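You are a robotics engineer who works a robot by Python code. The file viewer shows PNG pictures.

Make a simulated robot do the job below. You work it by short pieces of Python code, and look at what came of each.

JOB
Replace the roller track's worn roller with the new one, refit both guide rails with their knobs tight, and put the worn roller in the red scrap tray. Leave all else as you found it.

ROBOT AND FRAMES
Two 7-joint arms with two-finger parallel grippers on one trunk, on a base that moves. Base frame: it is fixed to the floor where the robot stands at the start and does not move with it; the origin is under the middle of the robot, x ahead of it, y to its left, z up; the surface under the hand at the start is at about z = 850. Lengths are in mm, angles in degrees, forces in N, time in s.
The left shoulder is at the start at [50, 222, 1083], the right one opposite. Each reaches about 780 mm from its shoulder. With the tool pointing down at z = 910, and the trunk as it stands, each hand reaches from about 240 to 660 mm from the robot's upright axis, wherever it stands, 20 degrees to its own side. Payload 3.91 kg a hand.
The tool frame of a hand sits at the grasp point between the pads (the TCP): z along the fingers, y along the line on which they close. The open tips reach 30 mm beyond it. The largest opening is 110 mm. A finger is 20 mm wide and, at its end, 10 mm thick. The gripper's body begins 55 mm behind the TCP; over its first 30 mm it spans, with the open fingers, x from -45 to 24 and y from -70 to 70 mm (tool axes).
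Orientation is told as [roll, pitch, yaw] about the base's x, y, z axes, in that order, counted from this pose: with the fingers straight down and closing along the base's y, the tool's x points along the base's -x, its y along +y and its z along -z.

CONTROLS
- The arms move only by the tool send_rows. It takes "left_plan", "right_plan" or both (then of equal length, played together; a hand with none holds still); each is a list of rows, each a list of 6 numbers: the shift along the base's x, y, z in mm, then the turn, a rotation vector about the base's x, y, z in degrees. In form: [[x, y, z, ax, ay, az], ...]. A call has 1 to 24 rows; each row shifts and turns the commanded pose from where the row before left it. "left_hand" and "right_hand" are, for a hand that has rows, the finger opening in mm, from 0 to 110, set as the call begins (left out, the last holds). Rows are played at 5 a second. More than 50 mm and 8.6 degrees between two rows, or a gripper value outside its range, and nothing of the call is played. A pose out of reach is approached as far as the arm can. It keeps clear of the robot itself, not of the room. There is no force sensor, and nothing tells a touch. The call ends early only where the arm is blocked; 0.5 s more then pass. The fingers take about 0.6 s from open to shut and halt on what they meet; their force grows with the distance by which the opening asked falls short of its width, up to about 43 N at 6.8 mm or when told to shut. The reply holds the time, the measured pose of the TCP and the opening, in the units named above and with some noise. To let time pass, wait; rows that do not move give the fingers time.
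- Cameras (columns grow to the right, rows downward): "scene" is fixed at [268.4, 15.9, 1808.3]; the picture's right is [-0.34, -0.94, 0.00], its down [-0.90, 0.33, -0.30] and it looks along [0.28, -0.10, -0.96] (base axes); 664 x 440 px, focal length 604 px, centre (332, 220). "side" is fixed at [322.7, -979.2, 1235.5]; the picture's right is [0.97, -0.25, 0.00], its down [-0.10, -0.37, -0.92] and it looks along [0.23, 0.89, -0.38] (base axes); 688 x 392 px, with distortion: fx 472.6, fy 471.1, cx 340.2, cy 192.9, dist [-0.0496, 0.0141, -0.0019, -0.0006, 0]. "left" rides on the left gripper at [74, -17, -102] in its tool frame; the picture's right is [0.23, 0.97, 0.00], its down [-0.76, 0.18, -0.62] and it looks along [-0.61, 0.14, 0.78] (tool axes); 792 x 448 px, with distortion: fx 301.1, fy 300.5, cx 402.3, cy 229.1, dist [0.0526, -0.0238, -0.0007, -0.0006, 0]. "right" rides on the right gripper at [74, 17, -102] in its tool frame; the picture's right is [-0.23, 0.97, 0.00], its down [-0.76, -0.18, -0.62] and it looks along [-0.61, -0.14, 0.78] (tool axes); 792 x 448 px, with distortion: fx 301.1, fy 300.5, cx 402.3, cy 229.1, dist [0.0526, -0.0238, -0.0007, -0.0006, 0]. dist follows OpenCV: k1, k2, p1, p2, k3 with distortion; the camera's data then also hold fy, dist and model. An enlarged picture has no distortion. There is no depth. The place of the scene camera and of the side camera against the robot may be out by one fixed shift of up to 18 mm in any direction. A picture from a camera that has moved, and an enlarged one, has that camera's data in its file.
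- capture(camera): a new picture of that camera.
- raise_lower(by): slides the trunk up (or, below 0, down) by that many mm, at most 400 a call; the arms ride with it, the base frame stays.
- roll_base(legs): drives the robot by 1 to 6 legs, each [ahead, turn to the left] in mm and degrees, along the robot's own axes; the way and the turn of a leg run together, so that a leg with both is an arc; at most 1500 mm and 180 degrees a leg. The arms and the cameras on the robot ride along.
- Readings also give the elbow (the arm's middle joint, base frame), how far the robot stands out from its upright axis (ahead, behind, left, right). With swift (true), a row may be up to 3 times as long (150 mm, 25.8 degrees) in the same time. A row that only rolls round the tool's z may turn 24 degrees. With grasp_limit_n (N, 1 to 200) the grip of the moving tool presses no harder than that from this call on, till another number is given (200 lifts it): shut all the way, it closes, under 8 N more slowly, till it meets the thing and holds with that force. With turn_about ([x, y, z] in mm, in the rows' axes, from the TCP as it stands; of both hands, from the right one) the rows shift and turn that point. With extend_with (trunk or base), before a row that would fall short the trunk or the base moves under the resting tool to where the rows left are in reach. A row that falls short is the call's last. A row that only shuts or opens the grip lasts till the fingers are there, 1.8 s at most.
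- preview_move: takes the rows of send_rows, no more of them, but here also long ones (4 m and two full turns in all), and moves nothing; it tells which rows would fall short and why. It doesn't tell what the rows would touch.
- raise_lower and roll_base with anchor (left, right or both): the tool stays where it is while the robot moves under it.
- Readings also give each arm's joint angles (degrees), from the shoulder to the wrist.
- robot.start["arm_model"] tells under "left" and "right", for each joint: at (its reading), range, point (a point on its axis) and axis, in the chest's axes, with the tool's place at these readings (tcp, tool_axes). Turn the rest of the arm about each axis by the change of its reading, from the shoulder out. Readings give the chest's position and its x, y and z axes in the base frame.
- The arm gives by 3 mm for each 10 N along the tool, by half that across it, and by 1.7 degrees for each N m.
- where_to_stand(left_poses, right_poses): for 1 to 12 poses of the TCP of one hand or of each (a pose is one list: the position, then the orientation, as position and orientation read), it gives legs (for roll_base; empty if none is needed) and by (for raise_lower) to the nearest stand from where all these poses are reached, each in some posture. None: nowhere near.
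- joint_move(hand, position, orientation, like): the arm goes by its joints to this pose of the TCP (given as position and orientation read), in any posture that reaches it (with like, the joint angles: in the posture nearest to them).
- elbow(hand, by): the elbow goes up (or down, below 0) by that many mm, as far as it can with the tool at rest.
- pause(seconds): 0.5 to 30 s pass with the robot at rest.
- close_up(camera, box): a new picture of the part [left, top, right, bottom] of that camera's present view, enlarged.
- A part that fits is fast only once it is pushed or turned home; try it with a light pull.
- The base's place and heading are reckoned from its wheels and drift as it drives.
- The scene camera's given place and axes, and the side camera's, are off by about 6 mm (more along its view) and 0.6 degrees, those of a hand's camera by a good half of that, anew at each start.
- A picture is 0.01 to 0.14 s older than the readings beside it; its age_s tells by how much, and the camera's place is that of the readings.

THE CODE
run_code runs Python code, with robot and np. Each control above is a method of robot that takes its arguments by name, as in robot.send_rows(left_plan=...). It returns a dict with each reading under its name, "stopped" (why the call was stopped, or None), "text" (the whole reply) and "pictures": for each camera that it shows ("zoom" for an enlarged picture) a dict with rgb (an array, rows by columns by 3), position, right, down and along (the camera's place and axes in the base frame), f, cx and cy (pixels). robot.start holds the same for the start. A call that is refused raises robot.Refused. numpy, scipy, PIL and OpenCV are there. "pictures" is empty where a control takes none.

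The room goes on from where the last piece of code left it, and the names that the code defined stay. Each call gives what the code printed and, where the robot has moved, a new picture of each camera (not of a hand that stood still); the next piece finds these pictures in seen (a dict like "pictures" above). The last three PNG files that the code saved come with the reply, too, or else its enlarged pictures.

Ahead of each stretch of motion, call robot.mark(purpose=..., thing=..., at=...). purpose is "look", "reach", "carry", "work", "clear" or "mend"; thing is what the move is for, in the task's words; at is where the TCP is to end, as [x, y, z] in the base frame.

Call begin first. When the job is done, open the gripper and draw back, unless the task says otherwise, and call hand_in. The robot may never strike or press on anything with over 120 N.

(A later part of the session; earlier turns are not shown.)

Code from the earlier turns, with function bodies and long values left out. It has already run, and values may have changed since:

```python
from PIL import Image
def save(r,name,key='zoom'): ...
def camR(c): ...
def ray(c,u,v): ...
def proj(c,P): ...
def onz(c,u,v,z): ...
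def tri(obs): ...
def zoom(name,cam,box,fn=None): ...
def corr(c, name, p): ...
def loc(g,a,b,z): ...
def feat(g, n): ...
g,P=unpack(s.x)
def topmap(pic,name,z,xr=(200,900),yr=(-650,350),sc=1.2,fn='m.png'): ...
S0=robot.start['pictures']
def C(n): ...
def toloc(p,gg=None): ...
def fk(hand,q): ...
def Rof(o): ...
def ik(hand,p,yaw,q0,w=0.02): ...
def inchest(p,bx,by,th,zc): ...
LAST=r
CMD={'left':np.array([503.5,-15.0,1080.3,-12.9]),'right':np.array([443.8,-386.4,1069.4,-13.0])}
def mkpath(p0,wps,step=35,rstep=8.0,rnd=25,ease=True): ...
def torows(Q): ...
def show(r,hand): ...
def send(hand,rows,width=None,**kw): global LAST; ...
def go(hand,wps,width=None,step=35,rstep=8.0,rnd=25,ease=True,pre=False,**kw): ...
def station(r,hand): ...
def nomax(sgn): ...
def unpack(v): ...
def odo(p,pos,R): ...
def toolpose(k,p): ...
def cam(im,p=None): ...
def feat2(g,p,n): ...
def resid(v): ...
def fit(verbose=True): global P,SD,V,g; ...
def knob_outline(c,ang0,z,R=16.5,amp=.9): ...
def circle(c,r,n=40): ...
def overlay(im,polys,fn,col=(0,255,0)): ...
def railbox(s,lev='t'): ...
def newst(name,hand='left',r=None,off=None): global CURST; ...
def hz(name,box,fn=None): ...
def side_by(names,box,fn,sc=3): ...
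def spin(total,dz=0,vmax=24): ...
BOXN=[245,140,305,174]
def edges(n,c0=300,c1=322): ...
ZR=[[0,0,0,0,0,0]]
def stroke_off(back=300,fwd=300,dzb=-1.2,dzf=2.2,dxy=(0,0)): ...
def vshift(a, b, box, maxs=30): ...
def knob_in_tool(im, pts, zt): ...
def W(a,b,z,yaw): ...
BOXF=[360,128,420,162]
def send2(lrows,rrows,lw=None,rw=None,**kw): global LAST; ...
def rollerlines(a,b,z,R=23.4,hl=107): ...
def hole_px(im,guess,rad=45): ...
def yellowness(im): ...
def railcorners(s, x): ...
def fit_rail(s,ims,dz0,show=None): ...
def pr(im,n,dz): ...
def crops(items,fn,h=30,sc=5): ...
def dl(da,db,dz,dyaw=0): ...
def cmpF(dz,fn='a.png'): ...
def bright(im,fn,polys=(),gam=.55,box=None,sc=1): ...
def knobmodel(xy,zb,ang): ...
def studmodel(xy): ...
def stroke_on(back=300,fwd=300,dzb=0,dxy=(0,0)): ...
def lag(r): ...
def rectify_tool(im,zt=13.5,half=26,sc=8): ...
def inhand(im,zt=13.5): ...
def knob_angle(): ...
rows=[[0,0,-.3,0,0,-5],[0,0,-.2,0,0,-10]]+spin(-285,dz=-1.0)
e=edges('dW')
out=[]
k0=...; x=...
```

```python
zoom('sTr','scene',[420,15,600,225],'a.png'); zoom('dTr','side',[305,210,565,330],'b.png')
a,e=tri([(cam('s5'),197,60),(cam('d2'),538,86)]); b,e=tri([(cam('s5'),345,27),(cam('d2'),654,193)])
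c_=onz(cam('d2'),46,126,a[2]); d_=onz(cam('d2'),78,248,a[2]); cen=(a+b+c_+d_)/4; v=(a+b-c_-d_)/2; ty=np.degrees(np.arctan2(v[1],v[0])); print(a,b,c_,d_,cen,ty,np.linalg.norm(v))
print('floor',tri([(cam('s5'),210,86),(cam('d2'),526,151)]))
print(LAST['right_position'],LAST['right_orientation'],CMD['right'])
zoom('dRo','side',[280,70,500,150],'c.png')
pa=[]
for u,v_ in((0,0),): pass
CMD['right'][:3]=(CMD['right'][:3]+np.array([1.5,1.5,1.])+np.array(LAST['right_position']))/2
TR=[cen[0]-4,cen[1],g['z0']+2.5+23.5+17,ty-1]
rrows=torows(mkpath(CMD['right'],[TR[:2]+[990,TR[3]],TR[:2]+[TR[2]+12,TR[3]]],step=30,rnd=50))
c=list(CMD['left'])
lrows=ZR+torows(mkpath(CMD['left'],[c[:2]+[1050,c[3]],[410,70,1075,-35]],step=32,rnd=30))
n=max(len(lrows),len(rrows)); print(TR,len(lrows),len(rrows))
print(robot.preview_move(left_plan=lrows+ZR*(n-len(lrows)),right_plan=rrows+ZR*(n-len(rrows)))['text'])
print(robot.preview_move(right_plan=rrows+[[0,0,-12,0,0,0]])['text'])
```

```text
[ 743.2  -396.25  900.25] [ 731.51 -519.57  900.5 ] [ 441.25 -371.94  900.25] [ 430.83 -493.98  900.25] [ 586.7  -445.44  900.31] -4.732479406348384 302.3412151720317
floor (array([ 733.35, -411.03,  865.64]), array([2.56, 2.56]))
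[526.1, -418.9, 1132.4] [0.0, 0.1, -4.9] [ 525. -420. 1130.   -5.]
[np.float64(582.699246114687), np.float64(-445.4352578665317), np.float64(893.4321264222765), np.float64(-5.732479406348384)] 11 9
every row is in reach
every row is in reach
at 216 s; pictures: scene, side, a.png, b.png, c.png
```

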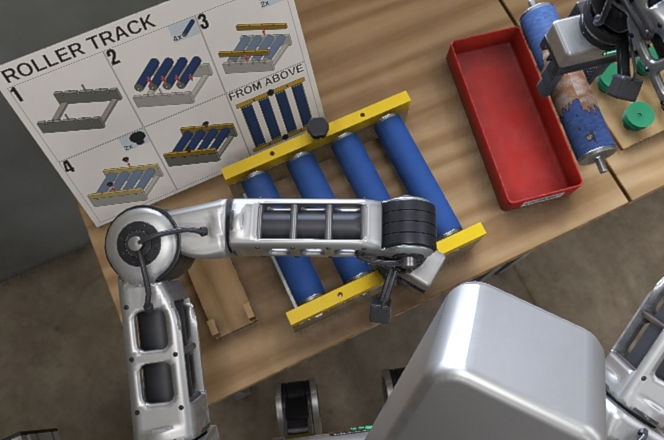

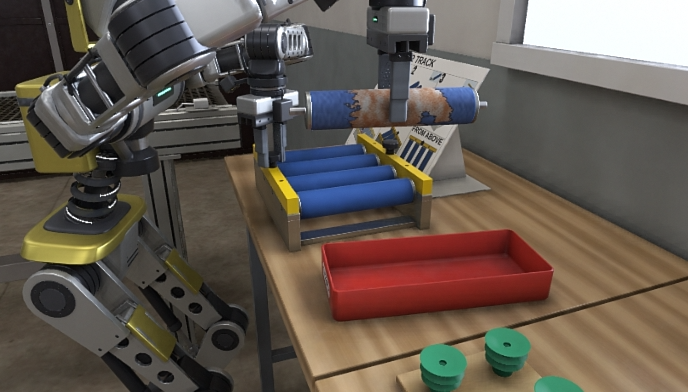

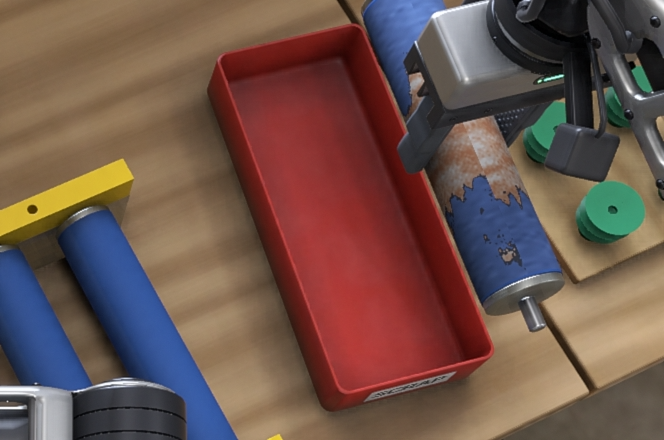

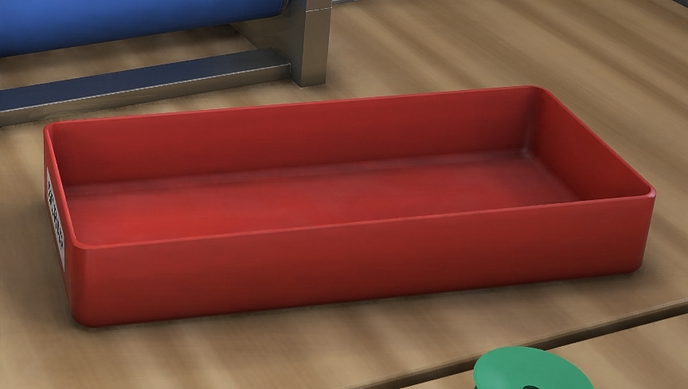

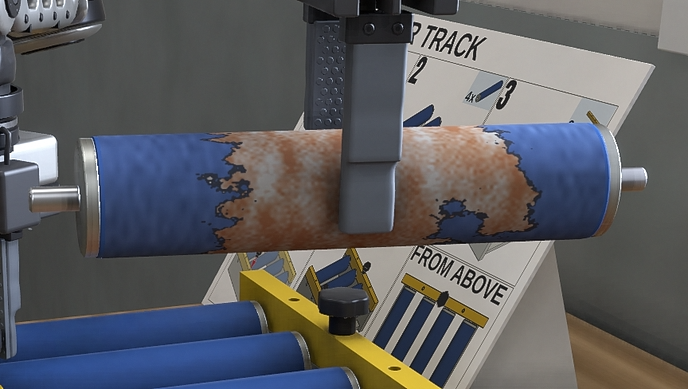

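```python
def onplane(c,u,v,p0,n):
    o,d=ray(c,u,v); return o+d*((p0-o)@n)/(d@n)
t=np.radians(ty); nrm=np.array([-np.sin(t),np.cos(t),0])
for u,v in((120,186),(300,169),(480,153)): print('floor edge',onplane(cam('dTr'),u,v,(a+c_)/2,nrm))
for u,v in((120,121),(300,105),(480,89)): print('rim',onplane(cam('dTr'),u,v,(a+c_)/2,nrm))
for u,v in((150,321),(560,282)): print('outer bottom',onplane(cam('dTr'),u,v,(b+d_)/2-4*nrm,nrm))
t=np.radians(-5); n2=np.array([-np.sin(t),np.cos(t),0])
e1=onplane(cam('dRo'),32,198,CMD['right'][:3],n2); e2=onplane(cam('dRo'),644,178,CMD['right'][:3],n2); print(e1,e2,np.linalg.norm(e1-e2),(e1+e2)/2-CMD['right'][:3])
```

```text
floor edge [ 484.65 -375.19  855.81]
floor edge [ 595.11 -384.33  856.54]
floor edge [ 710.72 -393.9   856.59]
rim [ 484.29 -375.16  899.48]
rim [ 592.19 -384.09  900.48]
rim [ 704.98 -393.43  901.53]
outer bottom [ 465.64 -501.22  856.22]
outer bottom [ 684.51 -519.34  853.42]
[ 396.33 -407.33 1113.87] [ 652.95 -429.78 1113.01] 257.60505164552114 [ -1.66   0.15 -18.26]
at 216 s; pictures: none, as the robot has not moved
```

```python
TR=[cen[0]-1,cen[1],894.5,ty-.8]
rrows=torows(mkpath(CMD['right'],[TR[:2]+[990,TR[3]],TR[:2]+[TR[2]+11,TR[3]]],step=30,rnd=50))+[[0,0,-7,0,0,0],[0,0,-4,0,0,0]]
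robot.mark(purpose='carry',thing='worn roller into the red scrap tray (left hand draws back)',at=TR[:3])
r=send2(ZR*2+lrows[1:],ZR+rrows,lw=70)
zoom('dTr2','side',[305,170,565,330],'a.png'); zoom('sAll','scene',[150,60,500,360],'b.png')
```

```text
left t 219.9 cmd [ 410.   70. 1075.  -35.] err [ 1.7  0.6 -1.7 -0.1] rp [0.1, -0.1] w 69.8 q [113.7, 45.8, -74.4, 125.1, -56.7, 105.4, -115.8] chest z 1081.1 stopped None
right t 219.9 cmd [ 585.7  -445.44  894.5    -5.53] err [0.7  0.74 1.9  0.03] rp [0.0, 0.1] w 47.1 q [96.5, 38.4, -102.4, 59.1, -81.3, 85.7, -167.7] chest z 1081.1 stopped None
at 220 s; pictures: scene, right, left, side, a.png, b.png
```

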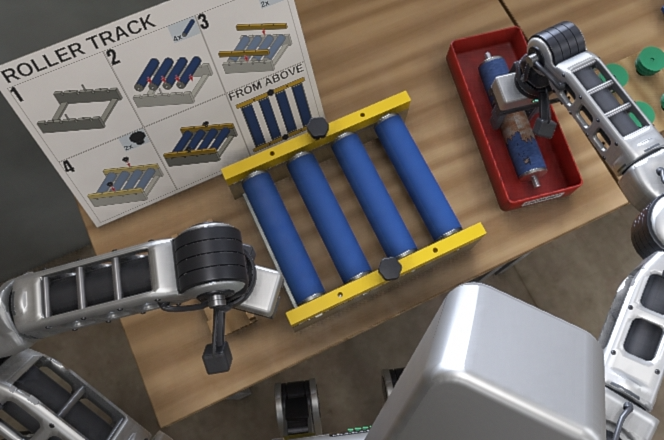

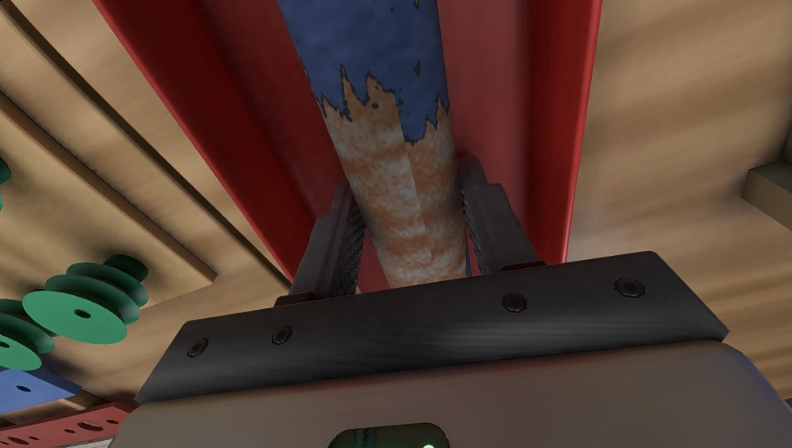

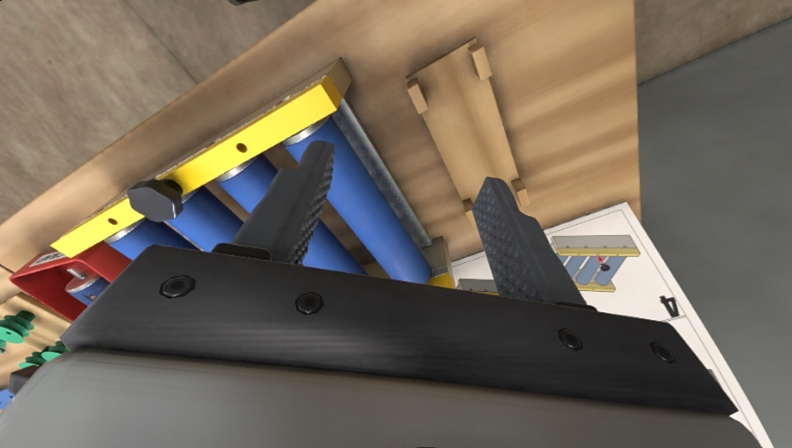

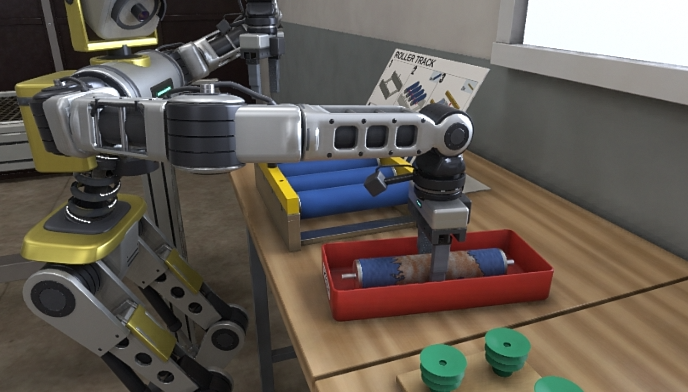

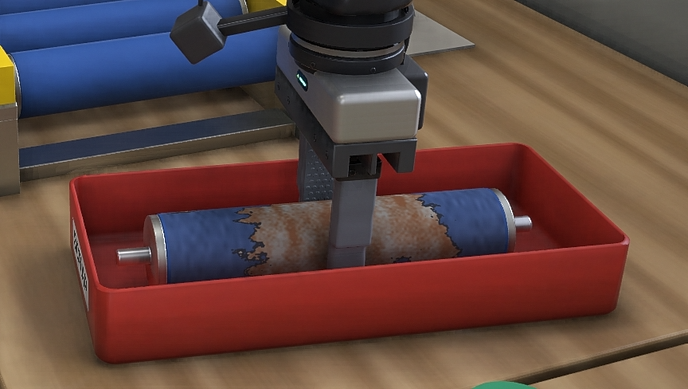

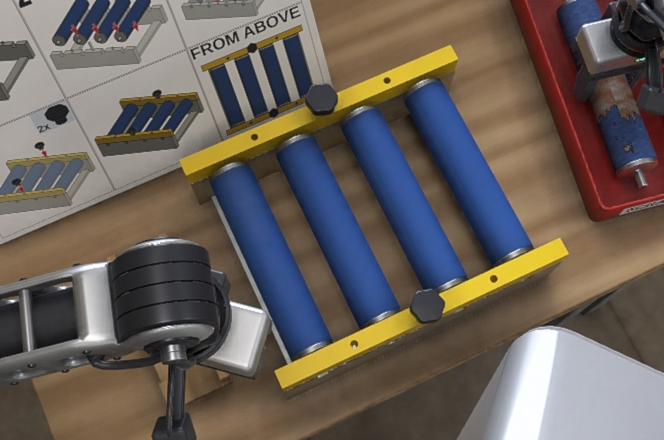

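```python
t=np.radians(CMD['right'][3]); n2=np.array([-np.sin(t),np.cos(t),0])
e1=onplane(cam('dTr2'),118,256,CMD['right'][:3],n2); e2=onplane(cam('dTr2'),529,222,CMD['right'][:3],n2); print(e1,e2)
zc=(e1[2]+e2[2])/2; assert zc<880.5, zc
c=list(CMD['right'])
robot.mark(purpose='clear',thing='worn roller',at=[500,-420,1080])
rows=ZR+torows(mkpath(CMD['right'],[c[:2]+[1000,c[3]],[500,-420,1080,-10]],step=34,rnd=40))
r=send('right',rows,width=66)
zoom('sEnd','scene',[150,10,620,360],'a.png'); zoom('dEnd','side',[230,110,570,330],'b.png')
zoom('sF4','scene',[215,60,425,199],'x.png'); zoom('dRF4','side',[350,125,450,235],'x.png'); print('far',fit_rail(1,['sF4','dRF4'],0))
zoom('sN4','scene',[280,205,490,344],'x.png'); zoom('dRN4','side',[235,135,335,255],'x.png'); print('near',fit_rail(-1,['sN4','dRN4'],0))
zoom('dW','side',BOXN,'x.png'); print(edges('dW')); zoom('dU','side',BOXF,'x.png'); print(edges('dU',332,354))
D=np.abs(robot.capture(camera='scene')['pictures']['scene']['rgb'].astype(int)-S0['scene']['rgb'].astype(int)).clip(0,85)*3
Image.fromarray(D.astype(np.uint8)).save('c.png')
zoom('sEnd','scene',[150,10,620,360],'a.png'); zoom('dEnd','side',[230,110,570,330],'b.png')
```

```text
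[ 455.75 -432.85  880.09] [ 712.1  -457.68  879.88]
right t 222.9 cmd [ 500. -420. 1080.  -10.] err [-0.2 -2.7 -1.   0.1] rp [0.0, 0.2] w 65.8 q [118.2, 48.9, -97.7, 78.6, -74.3, 107.1, -152.3] chest z 1082.6 stopped None
far (array([-0.35,  1.18,  0.6 ,  0.49,  0.17, -0.09]), 130, np.float64(0.2796044502422035))
near (array([ 0.7 ,  1.84, -0.17,  2.25,  0.27, -0.09]), 161, np.float64(0.4632889425827009))
[(np.float64(127.6), 12), (np.float64(187.2), 13), (np.float64(191.7), -9), (np.float64(196.3), -9), (np.float64(254.4), -17), (np.float64(320.8), -11), (np.float64(324.9), 64), (np.float64(331.1), 9), (np.float64(343.6), 8), (np.float64(347.7), 8)]
[(np.float64(25.4), -27), (np.float64(127.7), 34), (np.float64(178.7), 22), (np.float64(182.5), -22), (np.float64(188.4), -11), (np.float64(241.6), -10), (np.float64(303.3), -10), (np.float64(307.2), 60), (np.float64(312.5), 9), (np.float64(320.8), 14), (np.float64(330.5), -8), (np.float64(337.8), -13)]
at 223 s; pictures: scene, right, side, c.png, a.png, b.png
```

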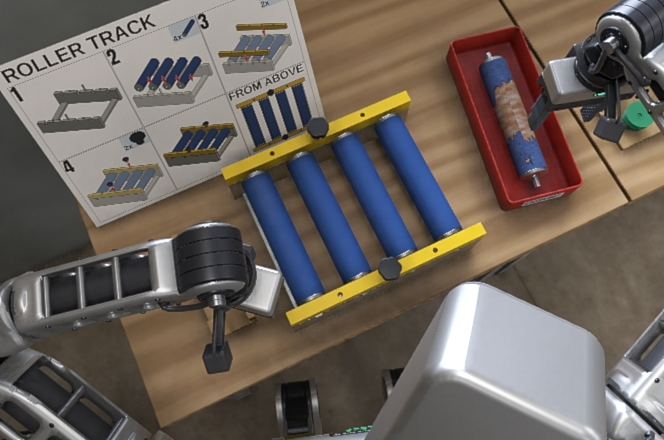

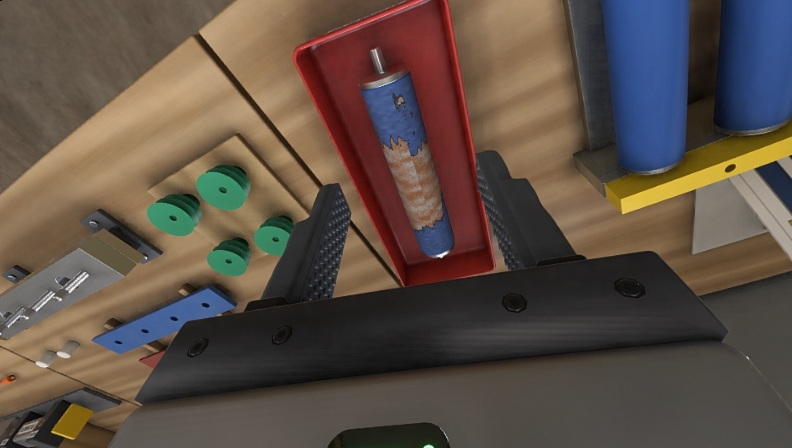

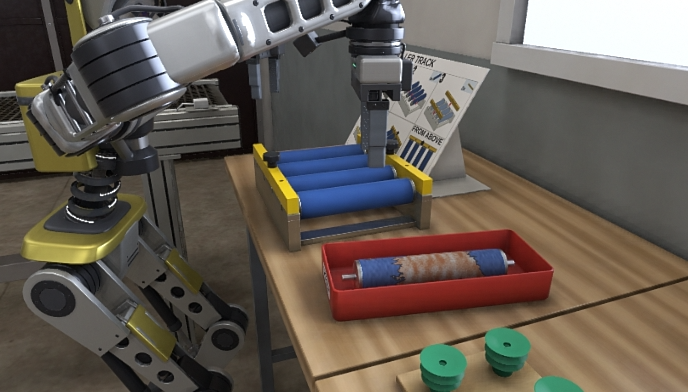

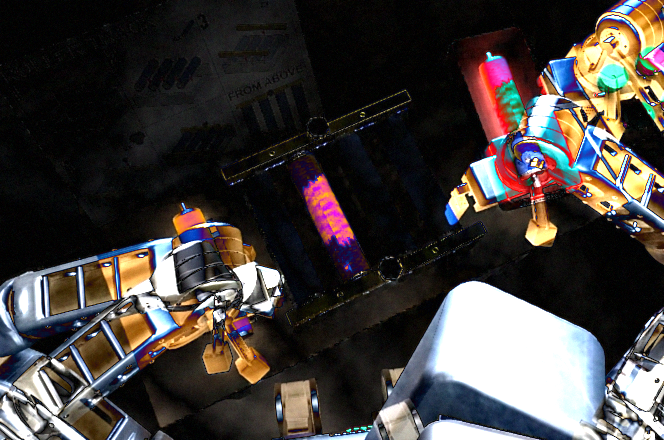

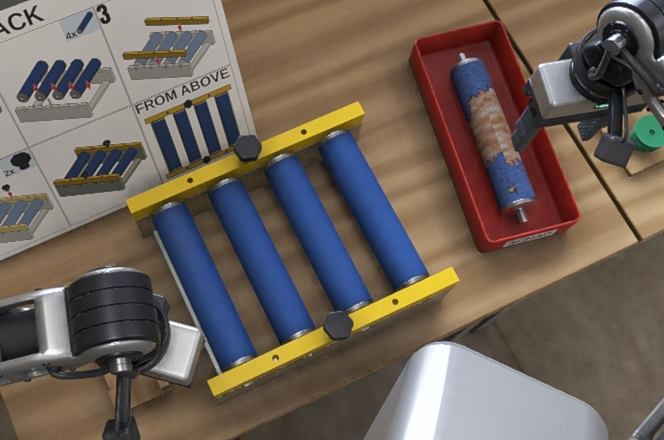

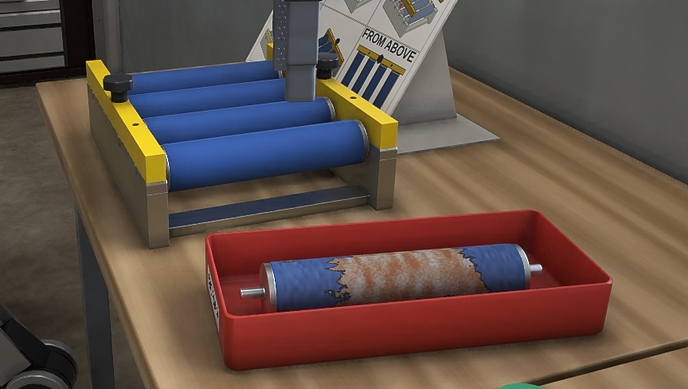

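Request:
hand_in()

```text
Handed in.
```

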